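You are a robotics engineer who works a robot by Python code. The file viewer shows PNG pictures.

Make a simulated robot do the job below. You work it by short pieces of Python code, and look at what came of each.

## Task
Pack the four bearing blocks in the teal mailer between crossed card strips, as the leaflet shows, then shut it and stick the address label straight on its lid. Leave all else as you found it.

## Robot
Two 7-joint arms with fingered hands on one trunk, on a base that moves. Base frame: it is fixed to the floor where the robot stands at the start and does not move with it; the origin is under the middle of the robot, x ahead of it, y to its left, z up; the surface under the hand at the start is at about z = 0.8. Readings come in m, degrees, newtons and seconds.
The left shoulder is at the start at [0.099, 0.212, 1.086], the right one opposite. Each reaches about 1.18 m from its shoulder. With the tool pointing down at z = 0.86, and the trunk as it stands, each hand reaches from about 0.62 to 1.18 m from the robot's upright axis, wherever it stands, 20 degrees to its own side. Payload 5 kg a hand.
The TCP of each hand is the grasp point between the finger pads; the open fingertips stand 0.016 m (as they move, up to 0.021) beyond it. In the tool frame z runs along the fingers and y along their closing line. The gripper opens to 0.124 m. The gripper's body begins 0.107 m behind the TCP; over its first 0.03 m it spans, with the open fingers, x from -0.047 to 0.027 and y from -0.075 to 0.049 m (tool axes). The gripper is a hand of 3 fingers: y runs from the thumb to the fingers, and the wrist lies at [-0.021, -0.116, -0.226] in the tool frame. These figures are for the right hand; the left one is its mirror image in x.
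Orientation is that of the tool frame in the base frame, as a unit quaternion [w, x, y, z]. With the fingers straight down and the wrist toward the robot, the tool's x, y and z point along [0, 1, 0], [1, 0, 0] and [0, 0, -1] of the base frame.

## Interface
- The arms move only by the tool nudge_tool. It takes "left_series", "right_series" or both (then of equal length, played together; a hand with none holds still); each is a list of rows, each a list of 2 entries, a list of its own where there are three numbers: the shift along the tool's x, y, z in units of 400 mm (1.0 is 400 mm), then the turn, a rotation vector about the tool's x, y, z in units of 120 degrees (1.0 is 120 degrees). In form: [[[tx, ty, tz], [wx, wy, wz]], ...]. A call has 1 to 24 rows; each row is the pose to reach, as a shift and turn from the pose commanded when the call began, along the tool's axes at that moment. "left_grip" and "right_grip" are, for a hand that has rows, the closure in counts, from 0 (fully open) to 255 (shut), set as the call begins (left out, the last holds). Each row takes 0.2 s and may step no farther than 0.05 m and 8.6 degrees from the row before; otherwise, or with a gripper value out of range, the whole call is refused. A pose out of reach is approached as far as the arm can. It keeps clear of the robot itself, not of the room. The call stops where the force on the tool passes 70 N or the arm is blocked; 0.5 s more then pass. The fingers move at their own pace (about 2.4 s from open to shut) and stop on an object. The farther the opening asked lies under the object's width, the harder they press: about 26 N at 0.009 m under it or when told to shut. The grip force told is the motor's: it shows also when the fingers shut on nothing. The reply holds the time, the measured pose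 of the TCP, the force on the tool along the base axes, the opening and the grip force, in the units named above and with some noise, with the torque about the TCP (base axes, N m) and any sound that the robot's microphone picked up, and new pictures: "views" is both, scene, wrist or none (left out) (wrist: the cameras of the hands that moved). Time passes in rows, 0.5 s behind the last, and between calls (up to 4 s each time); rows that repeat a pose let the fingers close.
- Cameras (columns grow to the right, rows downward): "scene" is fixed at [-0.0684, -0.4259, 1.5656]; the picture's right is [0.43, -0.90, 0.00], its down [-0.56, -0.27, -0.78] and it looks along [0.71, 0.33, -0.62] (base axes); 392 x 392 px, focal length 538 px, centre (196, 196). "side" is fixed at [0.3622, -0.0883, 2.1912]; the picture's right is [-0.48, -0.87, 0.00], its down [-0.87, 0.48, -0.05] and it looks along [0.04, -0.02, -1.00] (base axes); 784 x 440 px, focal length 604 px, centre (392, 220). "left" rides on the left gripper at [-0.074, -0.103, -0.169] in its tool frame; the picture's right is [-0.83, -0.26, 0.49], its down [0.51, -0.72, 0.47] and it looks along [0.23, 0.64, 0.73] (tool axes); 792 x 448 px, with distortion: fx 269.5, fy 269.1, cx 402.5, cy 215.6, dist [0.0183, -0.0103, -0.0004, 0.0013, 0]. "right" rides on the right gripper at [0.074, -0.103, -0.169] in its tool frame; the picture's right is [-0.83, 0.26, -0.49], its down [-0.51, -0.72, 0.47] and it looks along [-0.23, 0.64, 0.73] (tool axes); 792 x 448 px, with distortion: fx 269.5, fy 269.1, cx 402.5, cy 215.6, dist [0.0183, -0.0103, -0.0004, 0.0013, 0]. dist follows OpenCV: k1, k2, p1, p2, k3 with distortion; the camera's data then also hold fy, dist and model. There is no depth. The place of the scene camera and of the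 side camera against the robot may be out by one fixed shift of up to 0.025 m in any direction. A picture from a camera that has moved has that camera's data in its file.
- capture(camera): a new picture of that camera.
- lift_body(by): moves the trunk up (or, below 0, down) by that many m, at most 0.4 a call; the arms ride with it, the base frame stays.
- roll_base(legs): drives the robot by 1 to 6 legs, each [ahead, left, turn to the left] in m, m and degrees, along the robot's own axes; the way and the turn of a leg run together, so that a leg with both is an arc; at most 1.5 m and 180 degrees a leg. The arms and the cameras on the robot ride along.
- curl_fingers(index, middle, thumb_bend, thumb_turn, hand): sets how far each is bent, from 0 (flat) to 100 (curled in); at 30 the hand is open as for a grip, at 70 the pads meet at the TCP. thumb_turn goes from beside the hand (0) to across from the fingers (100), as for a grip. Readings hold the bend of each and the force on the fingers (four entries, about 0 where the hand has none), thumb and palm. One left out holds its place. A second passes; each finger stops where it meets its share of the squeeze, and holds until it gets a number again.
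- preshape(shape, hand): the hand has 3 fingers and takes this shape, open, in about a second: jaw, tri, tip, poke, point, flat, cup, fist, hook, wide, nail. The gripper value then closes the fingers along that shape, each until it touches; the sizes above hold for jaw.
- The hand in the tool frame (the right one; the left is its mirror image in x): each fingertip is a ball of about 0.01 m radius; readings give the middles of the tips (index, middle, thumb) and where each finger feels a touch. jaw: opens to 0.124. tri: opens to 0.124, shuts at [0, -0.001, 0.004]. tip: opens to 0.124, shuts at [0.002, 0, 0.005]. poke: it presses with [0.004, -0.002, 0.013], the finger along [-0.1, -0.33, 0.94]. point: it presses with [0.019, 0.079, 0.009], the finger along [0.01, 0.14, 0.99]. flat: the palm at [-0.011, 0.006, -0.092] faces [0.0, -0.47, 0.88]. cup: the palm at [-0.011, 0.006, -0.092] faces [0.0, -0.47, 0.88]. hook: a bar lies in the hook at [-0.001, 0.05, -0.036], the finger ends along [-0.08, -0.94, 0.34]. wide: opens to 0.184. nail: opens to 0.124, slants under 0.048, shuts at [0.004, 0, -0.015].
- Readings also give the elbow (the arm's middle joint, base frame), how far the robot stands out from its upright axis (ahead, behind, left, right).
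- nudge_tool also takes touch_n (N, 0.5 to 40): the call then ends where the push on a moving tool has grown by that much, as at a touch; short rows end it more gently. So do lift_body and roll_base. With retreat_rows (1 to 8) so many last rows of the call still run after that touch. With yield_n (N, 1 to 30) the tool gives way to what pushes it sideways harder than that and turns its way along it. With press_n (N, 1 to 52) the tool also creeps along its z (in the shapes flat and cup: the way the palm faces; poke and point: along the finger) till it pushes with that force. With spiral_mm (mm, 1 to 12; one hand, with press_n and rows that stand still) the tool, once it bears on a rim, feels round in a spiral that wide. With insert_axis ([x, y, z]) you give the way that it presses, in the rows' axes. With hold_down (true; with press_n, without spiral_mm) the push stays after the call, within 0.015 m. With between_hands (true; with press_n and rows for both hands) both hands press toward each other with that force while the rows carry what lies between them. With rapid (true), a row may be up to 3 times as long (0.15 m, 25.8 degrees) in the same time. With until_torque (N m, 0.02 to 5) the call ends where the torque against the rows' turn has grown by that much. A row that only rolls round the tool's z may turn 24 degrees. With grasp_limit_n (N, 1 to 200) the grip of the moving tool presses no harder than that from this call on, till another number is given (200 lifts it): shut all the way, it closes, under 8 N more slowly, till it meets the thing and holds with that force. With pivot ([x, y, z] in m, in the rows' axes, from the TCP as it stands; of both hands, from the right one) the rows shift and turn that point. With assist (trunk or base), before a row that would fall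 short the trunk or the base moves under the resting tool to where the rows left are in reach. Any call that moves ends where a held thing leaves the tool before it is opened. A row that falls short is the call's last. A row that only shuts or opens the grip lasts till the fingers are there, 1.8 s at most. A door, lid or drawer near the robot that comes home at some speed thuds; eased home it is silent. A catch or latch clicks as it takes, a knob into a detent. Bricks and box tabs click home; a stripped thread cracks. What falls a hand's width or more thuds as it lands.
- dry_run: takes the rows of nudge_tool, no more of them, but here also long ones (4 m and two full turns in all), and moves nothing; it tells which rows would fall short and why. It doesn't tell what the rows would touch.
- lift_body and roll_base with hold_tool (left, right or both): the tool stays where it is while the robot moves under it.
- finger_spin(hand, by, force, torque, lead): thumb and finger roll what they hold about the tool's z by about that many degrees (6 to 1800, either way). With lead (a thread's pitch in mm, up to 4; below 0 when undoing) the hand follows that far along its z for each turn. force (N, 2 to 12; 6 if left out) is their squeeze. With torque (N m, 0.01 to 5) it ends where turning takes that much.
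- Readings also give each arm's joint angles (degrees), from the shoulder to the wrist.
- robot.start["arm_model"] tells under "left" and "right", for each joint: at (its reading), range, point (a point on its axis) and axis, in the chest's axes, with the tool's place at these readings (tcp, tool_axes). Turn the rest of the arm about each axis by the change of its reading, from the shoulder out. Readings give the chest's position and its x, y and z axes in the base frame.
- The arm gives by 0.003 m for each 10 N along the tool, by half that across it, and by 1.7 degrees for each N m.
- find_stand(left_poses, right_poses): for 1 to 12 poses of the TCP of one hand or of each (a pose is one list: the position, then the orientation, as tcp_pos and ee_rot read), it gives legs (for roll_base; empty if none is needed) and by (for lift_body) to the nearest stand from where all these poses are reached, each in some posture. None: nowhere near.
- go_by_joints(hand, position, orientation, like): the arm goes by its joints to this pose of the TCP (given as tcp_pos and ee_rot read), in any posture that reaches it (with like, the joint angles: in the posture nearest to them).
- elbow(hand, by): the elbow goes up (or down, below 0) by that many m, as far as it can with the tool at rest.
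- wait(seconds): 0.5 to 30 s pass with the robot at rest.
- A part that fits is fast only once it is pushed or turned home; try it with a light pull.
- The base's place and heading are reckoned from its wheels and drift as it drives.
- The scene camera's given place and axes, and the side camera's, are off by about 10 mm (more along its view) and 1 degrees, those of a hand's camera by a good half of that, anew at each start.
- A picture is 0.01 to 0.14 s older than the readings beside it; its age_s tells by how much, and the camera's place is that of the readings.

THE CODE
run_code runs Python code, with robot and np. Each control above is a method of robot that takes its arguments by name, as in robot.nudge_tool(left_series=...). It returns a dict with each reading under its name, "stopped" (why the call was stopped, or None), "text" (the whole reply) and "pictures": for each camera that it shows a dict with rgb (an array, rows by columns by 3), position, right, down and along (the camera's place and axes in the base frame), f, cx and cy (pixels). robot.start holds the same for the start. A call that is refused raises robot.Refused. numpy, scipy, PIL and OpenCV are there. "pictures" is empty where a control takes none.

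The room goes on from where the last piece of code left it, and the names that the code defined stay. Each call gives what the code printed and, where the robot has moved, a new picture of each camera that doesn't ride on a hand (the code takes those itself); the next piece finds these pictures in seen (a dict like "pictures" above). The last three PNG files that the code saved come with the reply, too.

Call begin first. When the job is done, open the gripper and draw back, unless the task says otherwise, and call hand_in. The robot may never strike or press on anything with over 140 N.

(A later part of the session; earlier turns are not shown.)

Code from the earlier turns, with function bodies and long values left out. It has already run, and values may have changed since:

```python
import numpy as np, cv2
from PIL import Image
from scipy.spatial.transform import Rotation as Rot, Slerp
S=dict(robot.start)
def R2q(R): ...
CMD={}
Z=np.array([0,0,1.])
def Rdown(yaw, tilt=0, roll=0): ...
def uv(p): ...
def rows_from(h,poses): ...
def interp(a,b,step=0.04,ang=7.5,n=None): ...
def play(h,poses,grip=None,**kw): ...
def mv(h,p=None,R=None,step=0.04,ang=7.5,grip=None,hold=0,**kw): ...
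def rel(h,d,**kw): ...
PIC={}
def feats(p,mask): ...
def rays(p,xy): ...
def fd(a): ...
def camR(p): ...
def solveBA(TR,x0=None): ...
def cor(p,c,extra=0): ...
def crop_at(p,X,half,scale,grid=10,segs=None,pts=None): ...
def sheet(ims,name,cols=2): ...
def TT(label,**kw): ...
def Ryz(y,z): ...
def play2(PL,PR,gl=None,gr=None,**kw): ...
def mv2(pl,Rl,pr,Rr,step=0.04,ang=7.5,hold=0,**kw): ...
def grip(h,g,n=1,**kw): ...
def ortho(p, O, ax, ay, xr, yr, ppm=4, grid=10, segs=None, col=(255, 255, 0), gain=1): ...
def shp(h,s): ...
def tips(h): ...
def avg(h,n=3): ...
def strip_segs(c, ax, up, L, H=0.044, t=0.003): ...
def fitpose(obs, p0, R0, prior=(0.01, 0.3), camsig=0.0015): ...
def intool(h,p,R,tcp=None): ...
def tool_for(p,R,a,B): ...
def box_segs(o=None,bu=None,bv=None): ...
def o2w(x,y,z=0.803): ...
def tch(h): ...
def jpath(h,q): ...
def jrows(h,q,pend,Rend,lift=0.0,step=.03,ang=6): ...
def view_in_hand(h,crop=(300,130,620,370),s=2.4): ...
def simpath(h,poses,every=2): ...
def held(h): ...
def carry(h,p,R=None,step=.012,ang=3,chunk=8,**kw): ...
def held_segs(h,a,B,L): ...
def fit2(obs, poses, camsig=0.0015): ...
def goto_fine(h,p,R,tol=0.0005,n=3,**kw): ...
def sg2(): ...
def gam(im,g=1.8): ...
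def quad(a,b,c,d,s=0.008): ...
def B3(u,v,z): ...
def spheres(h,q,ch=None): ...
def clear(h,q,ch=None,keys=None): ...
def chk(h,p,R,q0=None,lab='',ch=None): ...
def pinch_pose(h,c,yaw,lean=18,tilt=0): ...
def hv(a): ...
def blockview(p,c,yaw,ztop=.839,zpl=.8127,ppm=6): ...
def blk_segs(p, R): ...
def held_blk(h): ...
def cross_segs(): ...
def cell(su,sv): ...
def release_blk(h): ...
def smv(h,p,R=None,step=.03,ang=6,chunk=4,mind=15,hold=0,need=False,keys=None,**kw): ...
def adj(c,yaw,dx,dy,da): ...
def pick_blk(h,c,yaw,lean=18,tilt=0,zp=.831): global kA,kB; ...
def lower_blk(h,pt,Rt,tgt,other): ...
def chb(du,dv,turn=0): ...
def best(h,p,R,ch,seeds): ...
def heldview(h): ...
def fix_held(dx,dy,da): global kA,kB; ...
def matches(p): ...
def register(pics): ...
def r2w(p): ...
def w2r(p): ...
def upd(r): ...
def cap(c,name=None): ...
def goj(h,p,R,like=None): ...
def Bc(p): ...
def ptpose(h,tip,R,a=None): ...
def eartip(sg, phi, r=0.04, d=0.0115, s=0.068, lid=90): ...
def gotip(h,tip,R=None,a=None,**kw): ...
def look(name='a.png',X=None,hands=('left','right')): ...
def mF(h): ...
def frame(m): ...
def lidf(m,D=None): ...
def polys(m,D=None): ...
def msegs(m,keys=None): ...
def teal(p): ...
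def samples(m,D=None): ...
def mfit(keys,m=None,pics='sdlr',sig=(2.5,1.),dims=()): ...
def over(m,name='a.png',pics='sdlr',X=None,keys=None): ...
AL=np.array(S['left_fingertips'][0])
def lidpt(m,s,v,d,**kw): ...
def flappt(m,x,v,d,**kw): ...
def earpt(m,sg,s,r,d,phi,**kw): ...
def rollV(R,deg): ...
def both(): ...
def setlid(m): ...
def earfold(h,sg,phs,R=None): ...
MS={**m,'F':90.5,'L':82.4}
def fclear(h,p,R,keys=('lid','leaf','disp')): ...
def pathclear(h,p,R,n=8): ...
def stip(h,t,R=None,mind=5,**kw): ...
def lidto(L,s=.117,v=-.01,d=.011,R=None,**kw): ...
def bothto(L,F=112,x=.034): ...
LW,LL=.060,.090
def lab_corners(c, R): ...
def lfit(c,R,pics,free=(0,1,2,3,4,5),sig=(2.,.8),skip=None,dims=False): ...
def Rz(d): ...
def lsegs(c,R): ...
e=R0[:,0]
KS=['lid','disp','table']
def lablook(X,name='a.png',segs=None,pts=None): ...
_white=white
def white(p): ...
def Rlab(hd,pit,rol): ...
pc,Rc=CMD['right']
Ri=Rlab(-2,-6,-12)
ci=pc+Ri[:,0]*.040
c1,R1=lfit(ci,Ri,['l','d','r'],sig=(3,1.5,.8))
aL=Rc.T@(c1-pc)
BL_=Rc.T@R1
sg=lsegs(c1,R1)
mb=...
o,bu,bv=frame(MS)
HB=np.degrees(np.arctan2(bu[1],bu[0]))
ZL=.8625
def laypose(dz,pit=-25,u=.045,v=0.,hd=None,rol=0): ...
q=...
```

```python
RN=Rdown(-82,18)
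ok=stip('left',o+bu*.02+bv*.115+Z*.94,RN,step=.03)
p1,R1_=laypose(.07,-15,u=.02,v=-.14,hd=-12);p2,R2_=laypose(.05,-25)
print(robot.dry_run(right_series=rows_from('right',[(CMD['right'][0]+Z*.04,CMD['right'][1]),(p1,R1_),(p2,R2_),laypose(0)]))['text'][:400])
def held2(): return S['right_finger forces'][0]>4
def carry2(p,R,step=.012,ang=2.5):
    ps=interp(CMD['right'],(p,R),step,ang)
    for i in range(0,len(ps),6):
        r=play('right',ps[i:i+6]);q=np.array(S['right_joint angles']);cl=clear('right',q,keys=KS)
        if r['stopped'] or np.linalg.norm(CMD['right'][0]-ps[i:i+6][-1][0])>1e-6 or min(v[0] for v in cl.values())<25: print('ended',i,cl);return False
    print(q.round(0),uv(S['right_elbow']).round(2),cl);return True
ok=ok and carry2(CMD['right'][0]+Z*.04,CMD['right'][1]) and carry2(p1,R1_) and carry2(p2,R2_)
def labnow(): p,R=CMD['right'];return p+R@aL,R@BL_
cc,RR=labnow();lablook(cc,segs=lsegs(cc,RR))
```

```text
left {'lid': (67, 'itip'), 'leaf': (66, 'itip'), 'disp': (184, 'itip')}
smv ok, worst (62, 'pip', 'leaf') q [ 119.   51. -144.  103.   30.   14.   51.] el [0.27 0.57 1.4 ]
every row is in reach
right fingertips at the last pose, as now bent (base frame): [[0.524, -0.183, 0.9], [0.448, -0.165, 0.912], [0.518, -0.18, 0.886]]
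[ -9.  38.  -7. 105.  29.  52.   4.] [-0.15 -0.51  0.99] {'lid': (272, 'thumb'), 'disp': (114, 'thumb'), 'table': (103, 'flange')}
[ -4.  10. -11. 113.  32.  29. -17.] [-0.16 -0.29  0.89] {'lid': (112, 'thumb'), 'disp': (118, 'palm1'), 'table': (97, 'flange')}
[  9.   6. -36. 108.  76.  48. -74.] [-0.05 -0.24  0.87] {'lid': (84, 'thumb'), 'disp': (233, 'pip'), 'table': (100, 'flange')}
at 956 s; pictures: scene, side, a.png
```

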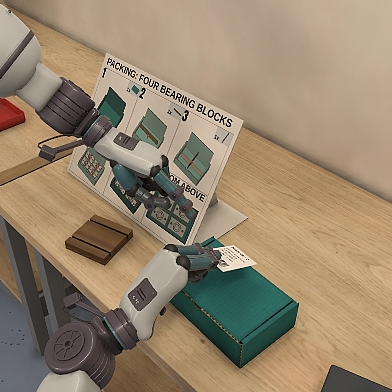

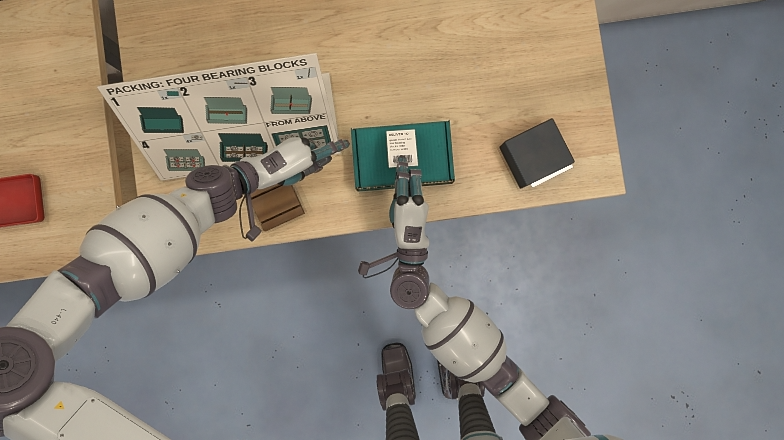

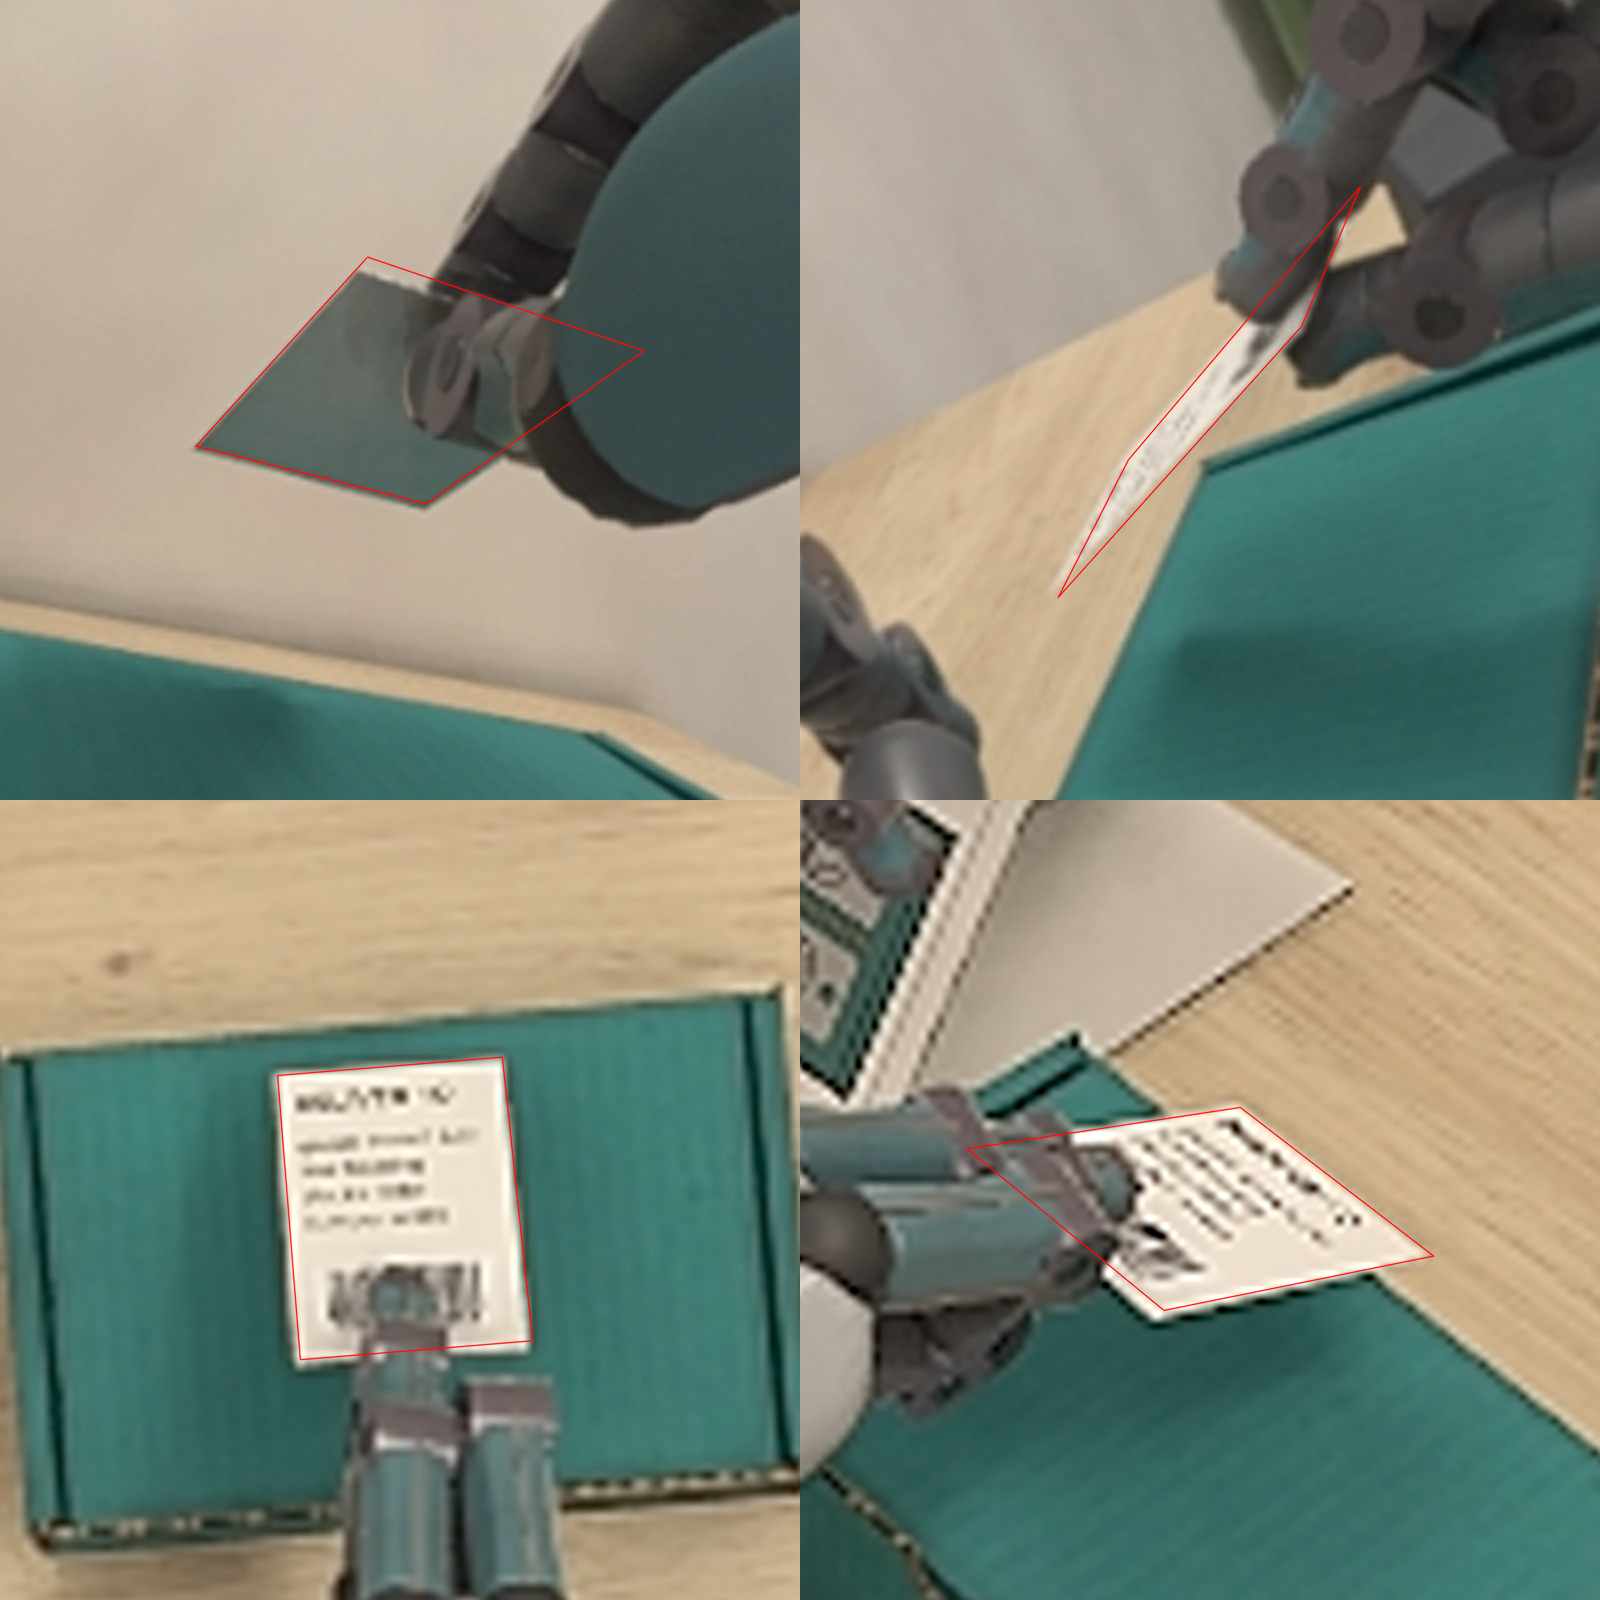

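```python
def relabel(pics=('l','d','s')):
    global aL,BL_
    cc,RR=labnow();c,R=lfit(cc,RR,list(pics),sig=(1.5,.8));p,Rc=CMD['right'];aL=Rc.T@(c-p);BL_=Rc.T@R
    Q=lab_corners(c,R);print('corners',np.array([[(x-o)@bu,(x-o)@bv,x[2]] for x in Q]).round(4).tolist());return c,R
lfit(cc,RR,['d','s'],sig=(1.5,.8))
relabel()
r=mv('right',*laypose(.010),step=.006,ang=1.5,hold=2,touch_n=2);print(r['stopped'],both()[:3])
cc,RR=labnow();lablook(cc,segs=lsegs(cc,RR))
lfit(cc,RR,['d','s'],sig=(1.5,.8));c,R=relabel()
```

```text
label c [ 0.5491 -0.2051  0.9305] heading -24.2 pitch -23.3 roll 1.2 size [90. 60.] -17.95
label c [ 0.5486 -0.2053  0.9318] heading -24.7 pitch -23.2 roll 1.4 size [90. 60.] -19.86
corners [[0.0454, 0.0298, 0.9148], [0.0438, -0.0302, 0.9134], [-0.0389, -0.0289, 0.9488], [-0.0373, 0.0311, 0.9502]]
None ('R', array([-0.32,  0.04, -0.04]), [9.5, 0.1, 0.0, 0.1, 9.5, 0.0])
label c [ 0.5493 -0.2058  0.8904] heading -23.4 pitch -25.0 roll 0.1 size [90. 60.] -20.37
label c [ 0.549  -0.2062  0.8911] heading -23.7 pitch -24.5 roll -0.6 size [90. 60.] -24.98
corners [[0.0448, 0.0299, 0.8722], [0.0452, -0.0301, 0.8727], [-0.0368, -0.0303, 0.91], [-0.0372, 0.0297, 0.9094]]
at 959 s; pictures: scene, side, a.png
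```

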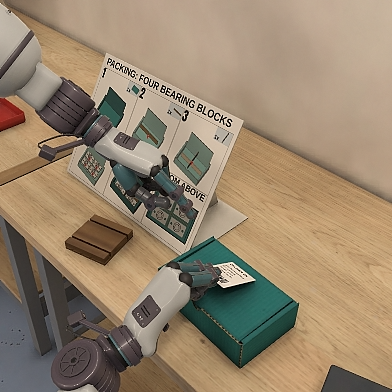

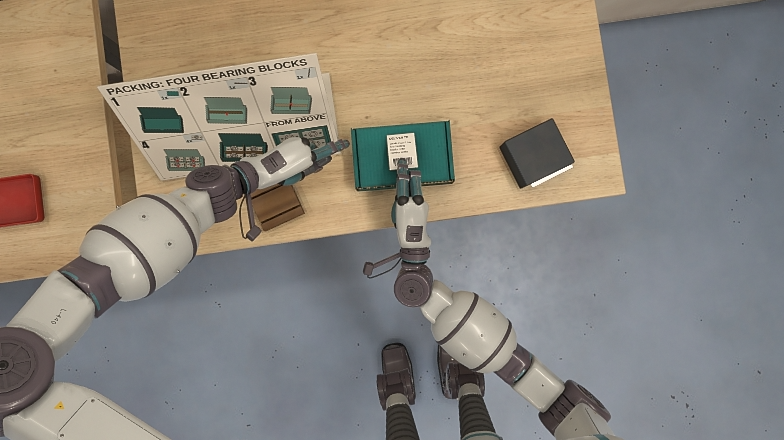

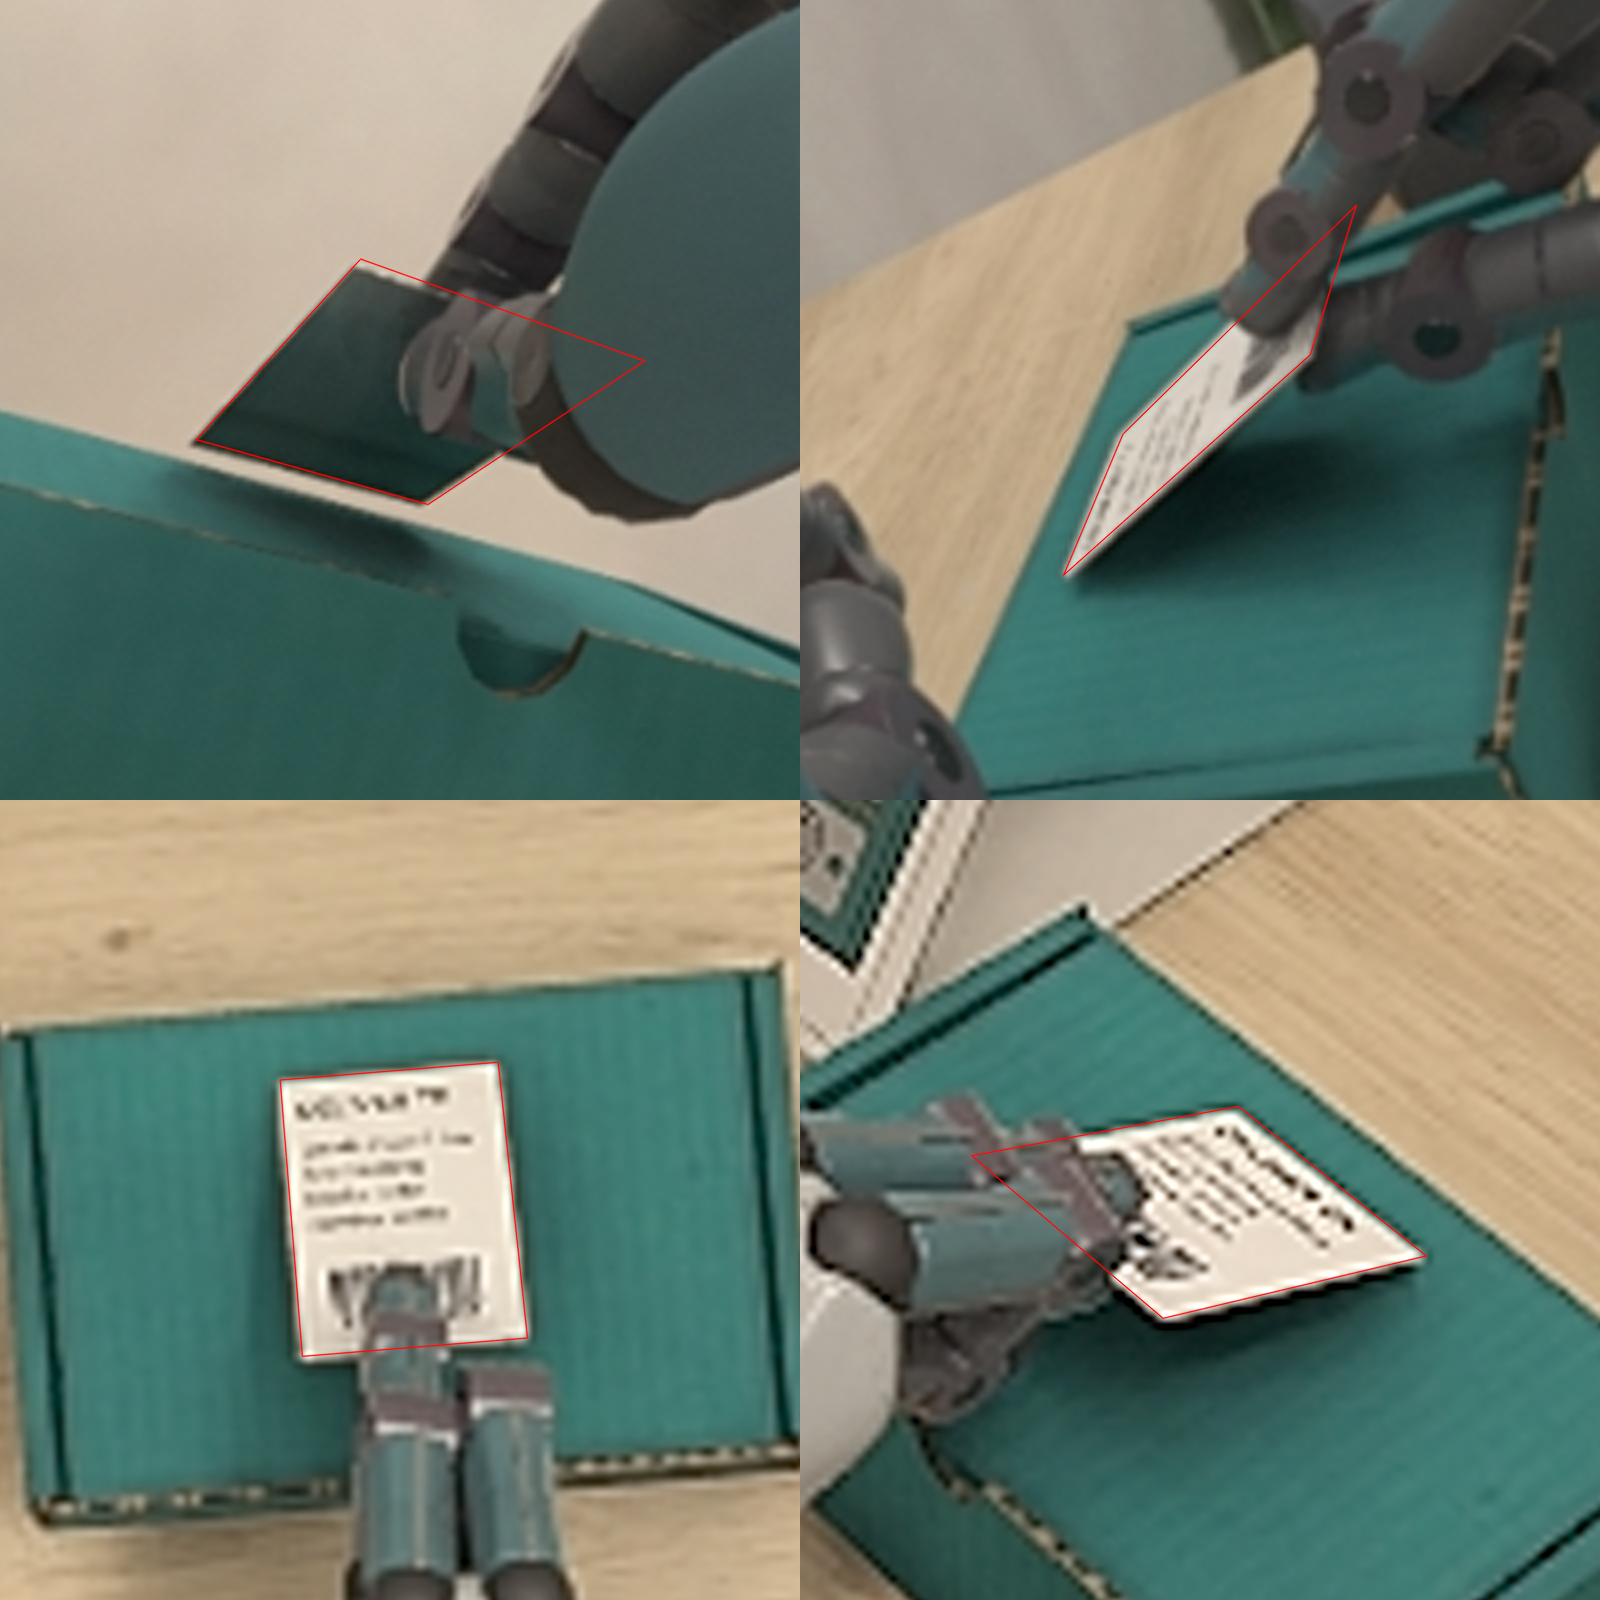

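```python
mv('right',*laypose(.008,-22.5,u=.0455),step=.003,ang=1)
ims=[]
for dz in (.006,.003,.001,-.001):
    r=mv('right',*laypose(dz,-22.5,u=.0455),step=.0015,hold=1);print(dz,r['stopped'],both()[:3],r.get('heard'))
    p=cap('right','r');cc,RR=labnow()
    pcs=dict(p);ims.append(cv2.resize(np.asarray(p['rgb']).astype(np.uint8)[170:290,300:460],None,fx=5,fy=5,interpolation=cv2.INTER_CUBIC))
    if np.linalg.norm(mF('right'))>2:break
sheet([(255*(i/255.)**(1/1.5)).astype(np.uint8) for i in ims],'b.png')
lablook(cc,segs=lsegs(cc,RR));lfit(cc,RR,['l','d','s'],sig=(1.5,.8))
```

```text
0.006 None ('R', array([0.07, 0.25, 0.21]), [9.6, 0.0, 0.0, 0.0, 9.5, 0.1]) None
0.003 None ('R', array([-0.42, -0.53,  0.45]), [9.7, 0.1, 0.1, 0.0, 9.4, 0.0]) None
0.001 None ('R', array([-0.31, -0.06,  0.45]), [9.7, 0.0, 0.1, 0.0, 9.4, 0.0]) None
-0.001 None ('R', array([-0.42, -0.01,  1.01]), [10.0, 0.0, 0.0, 0.0, 9.5, 0.1]) None
label c [ 0.5492 -0.2065  0.8812] heading -23.5 pitch -17.5 roll 0.2 size [90. 60.] -26.69
at 965 s; pictures: scene, side, b.png, a.png
```

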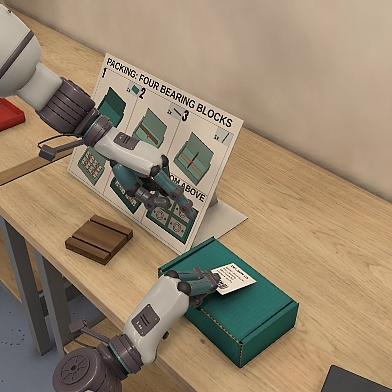

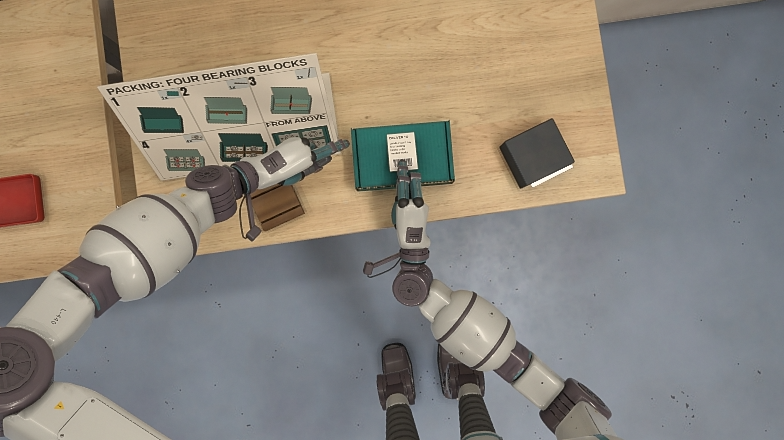

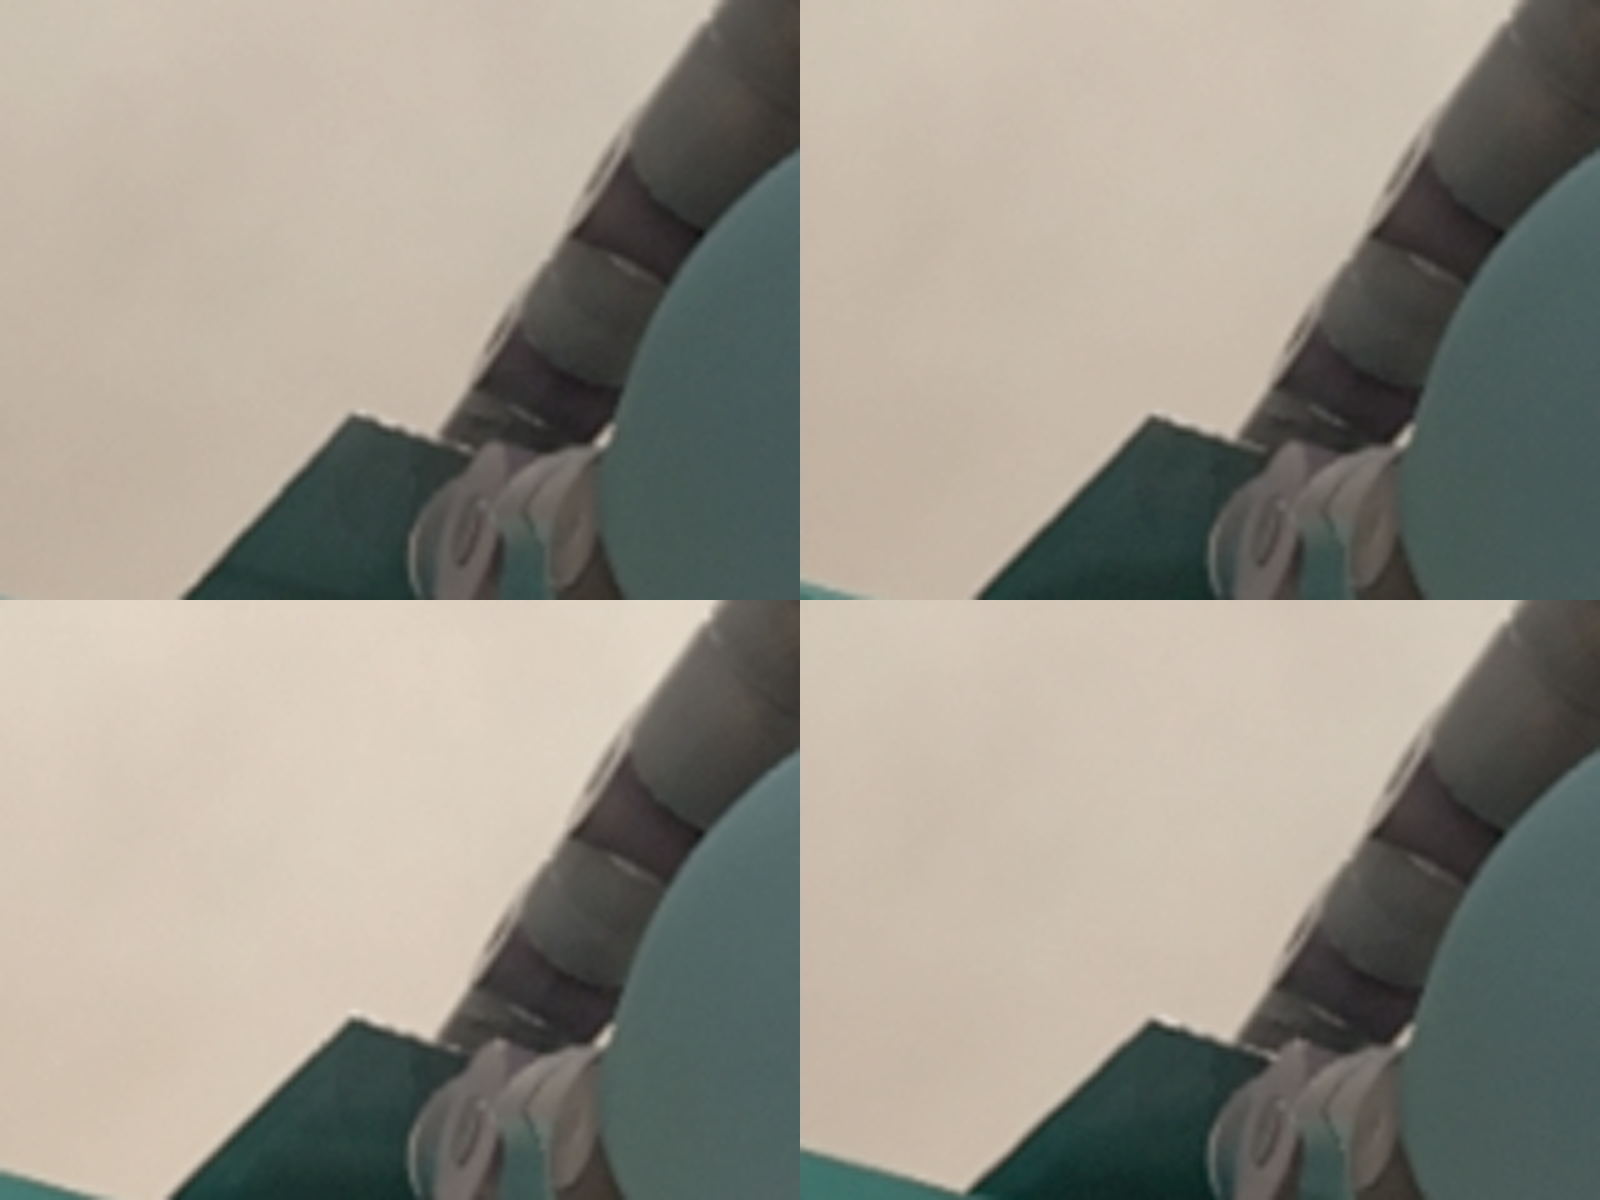

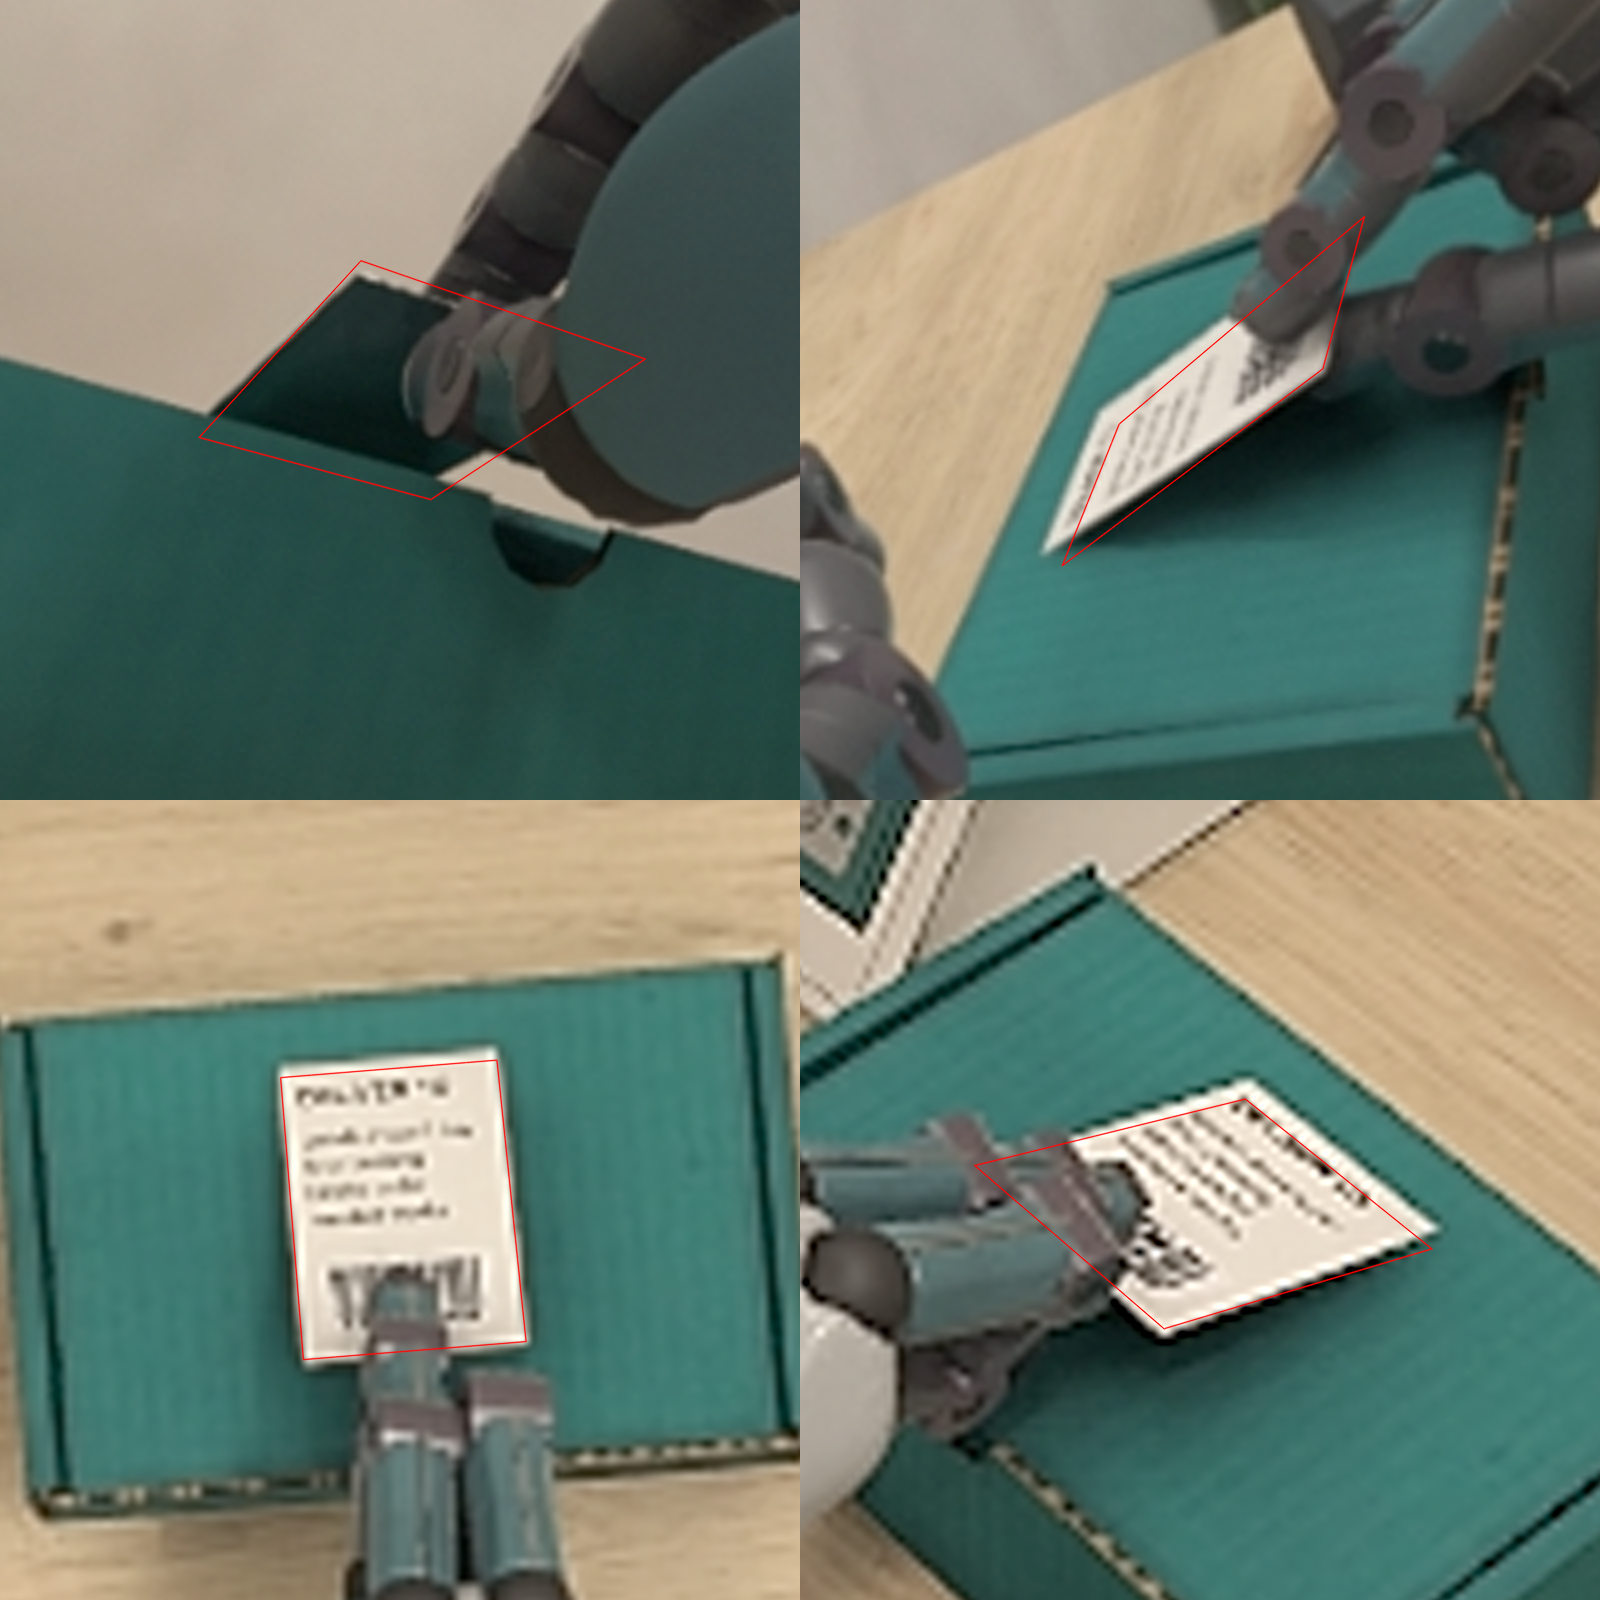

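```python
RN=Rdown(-86,14)
tp=o+bu*.039+bv*0.0+Z*.897
ok=stip('left',tp+Z*.025+bv*.03,RN,step=.02,ang=3) and stip('left',tp,RN,step=.012,hold=2)
lablook(cc)
print(Bc(tips('left')[0]),Bc(tp))
```

```text
left {'lid': (47, 'itip'), 'leaf': (55, 'mdip'), 'disp': (251, 'itip')}
smv ok, worst (54, 'pip', 'leaf') q [ 118.   40. -142.  100.   32.   10.   54.] el [0.34 0.5  1.4 ]
left {'lid': (22, 'itip'), 'leaf': (55, 'mdip'), 'disp': (218, 'itip')}
smv ok, worst (42, 'pip', 'lid') q [ 112.   38. -138.   99.   32.    7.   53.] el [0.35 0.49 1.37]
[0.038  0.0048 0.8963] [ 0.0395 -0.0012  0.897 ]
at 969 s; pictures: scene, side, a.png
```

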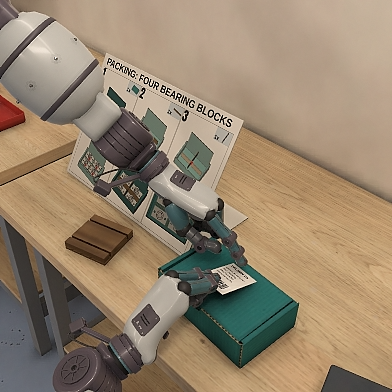

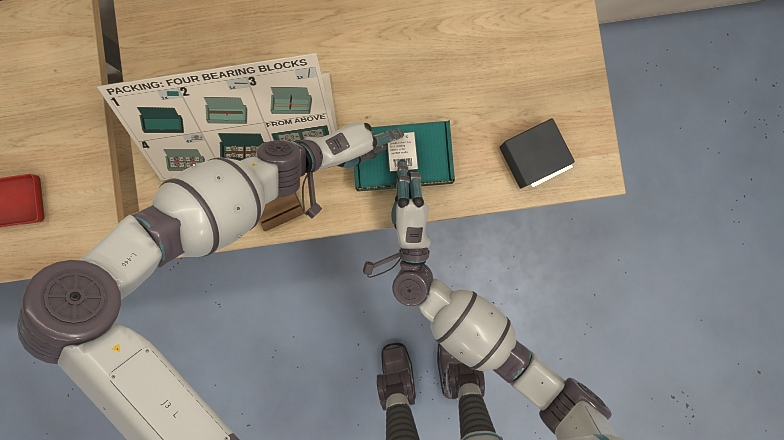

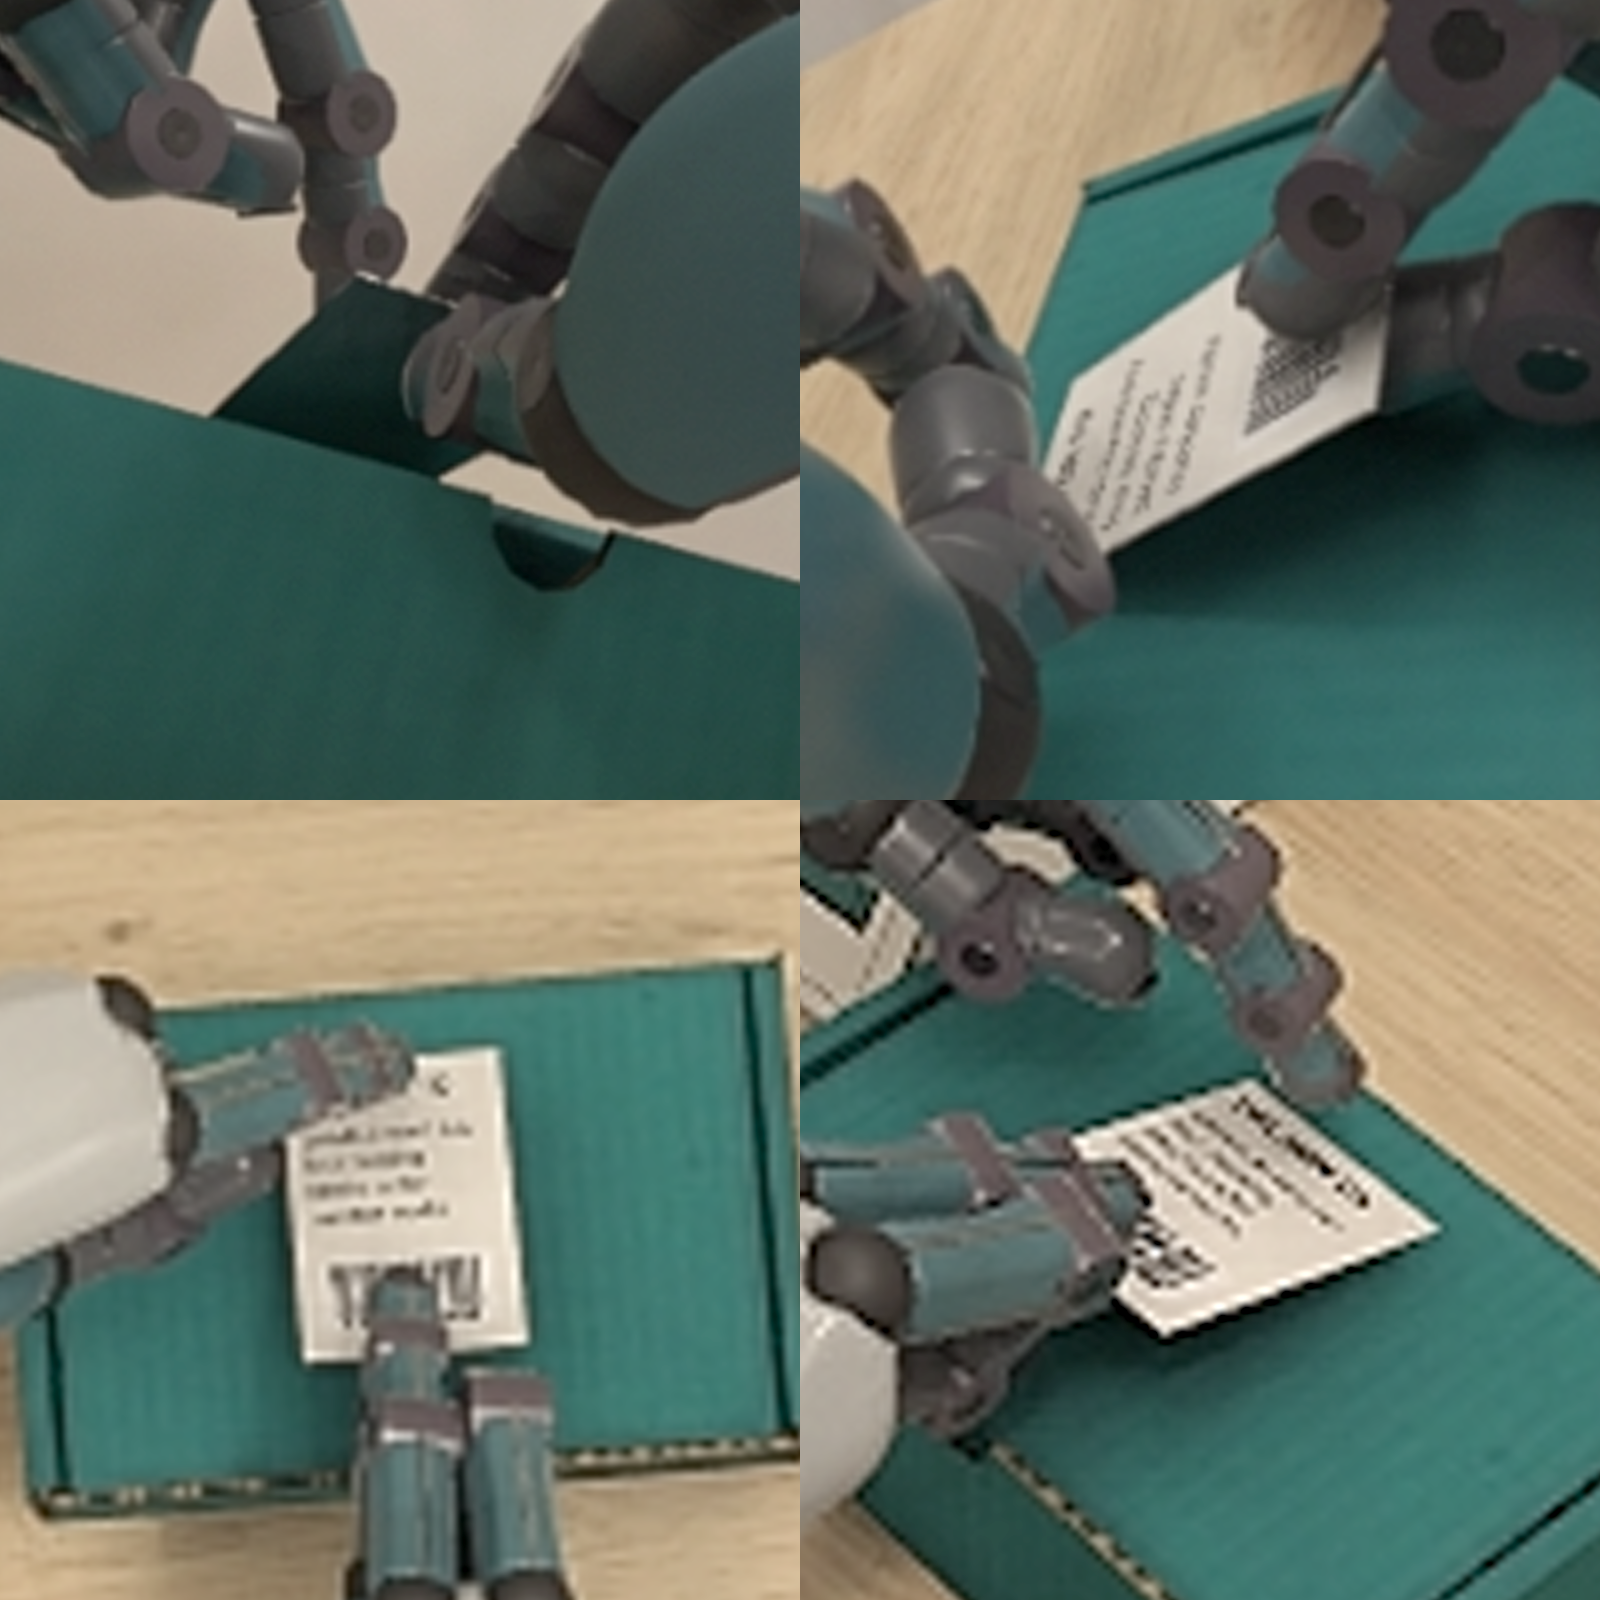

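```python
rel('left',-bu*.003-bv*.001)
r=rel('left',-Z*.014,step=.002,touch_n=1.5);print(r['stopped'],Bc(tips('left')[0]),*both())
for i in range(9):
    f=S['left_finger forces'][0]
    if f>3.8:break
    r=rel('left',-Z*.0015);print(Bc(tips('left')[0]),*both(),r.get('heard'))
lablook(cc);lfit(cc+Z*.002,Rlab(HB,-17.5,0),['d','s'],sig=(1.5,.8))
```

```text
None [0.0369 0.0043 0.8825] R [ 0.01 -0.27  0.49] [9.8, 0.0, 0.0, 0.0, 9.5, 0.0] L [-0.26 -0.19  0.09] [0.0, 0.0, 0.0, 0.0, 0.0, 0.0]
[0.0378 0.0034 0.8802] R [0.07 0.18 0.34] [9.8, 0.0, 0.0, 0.0, 9.5, 0.0] L [-0.   -0.35  0.01] [0.0, 0.1, 0.0, 0.1, 0.0, 0.1] None
[0.0373 0.0038 0.8793] R [ 0.02 -0.14 -0.03] [9.8, 0.0, 0.0, 0.1, 9.6, 0.0] L [ 0.29  0.43 -0.26] [0.1, 0.0, 0.0, 0.0, 0.0, 0.1] None
[0.0378 0.0033 0.878 ] R [ 0.26 -0.5   0.08] [9.7, 0.0, 0.0, 0.0, 9.6, 0.0] L [0.6  0.05 1.28] [1.3, 0.1, 0.1, 0.1, 0.0, 0.0] None
[0.0368 0.0029 0.8779] R [-0.4  -0.25  0.33] [9.5, 0.1, 0.0, 0.0, 9.6, 0.1] L [0.73 0.52 2.29] [2.4, 0.1, 0.0, 0.0, 0.1, 0.1] None
[0.0375 0.0019 0.8766] R [-0.14 -0.15 -0.05] [9.3, 0.1, 0.0, 0.0, 9.7, 0.1] L [0.65 0.57 3.9 ] [3.8, 0.0, 0.0, 0.0, 0.0, 0.0] None
[0.0376 0.0019 0.8772] R [-0.01 -0.44 -0.89] [9.1, 0.1, 0.0, 0.0, 9.6, 0.0] L [0.25 0.2  4.36] [4.1, 0.0, 0.0, 0.0, 0.0, 0.1] None
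label c [ 0.5493 -0.2066  0.881 ] heading -24.1 pitch -18.0 roll 0.8 size [90. 60.] -14.58
at 978 s; pictures: scene, side, a.png
```

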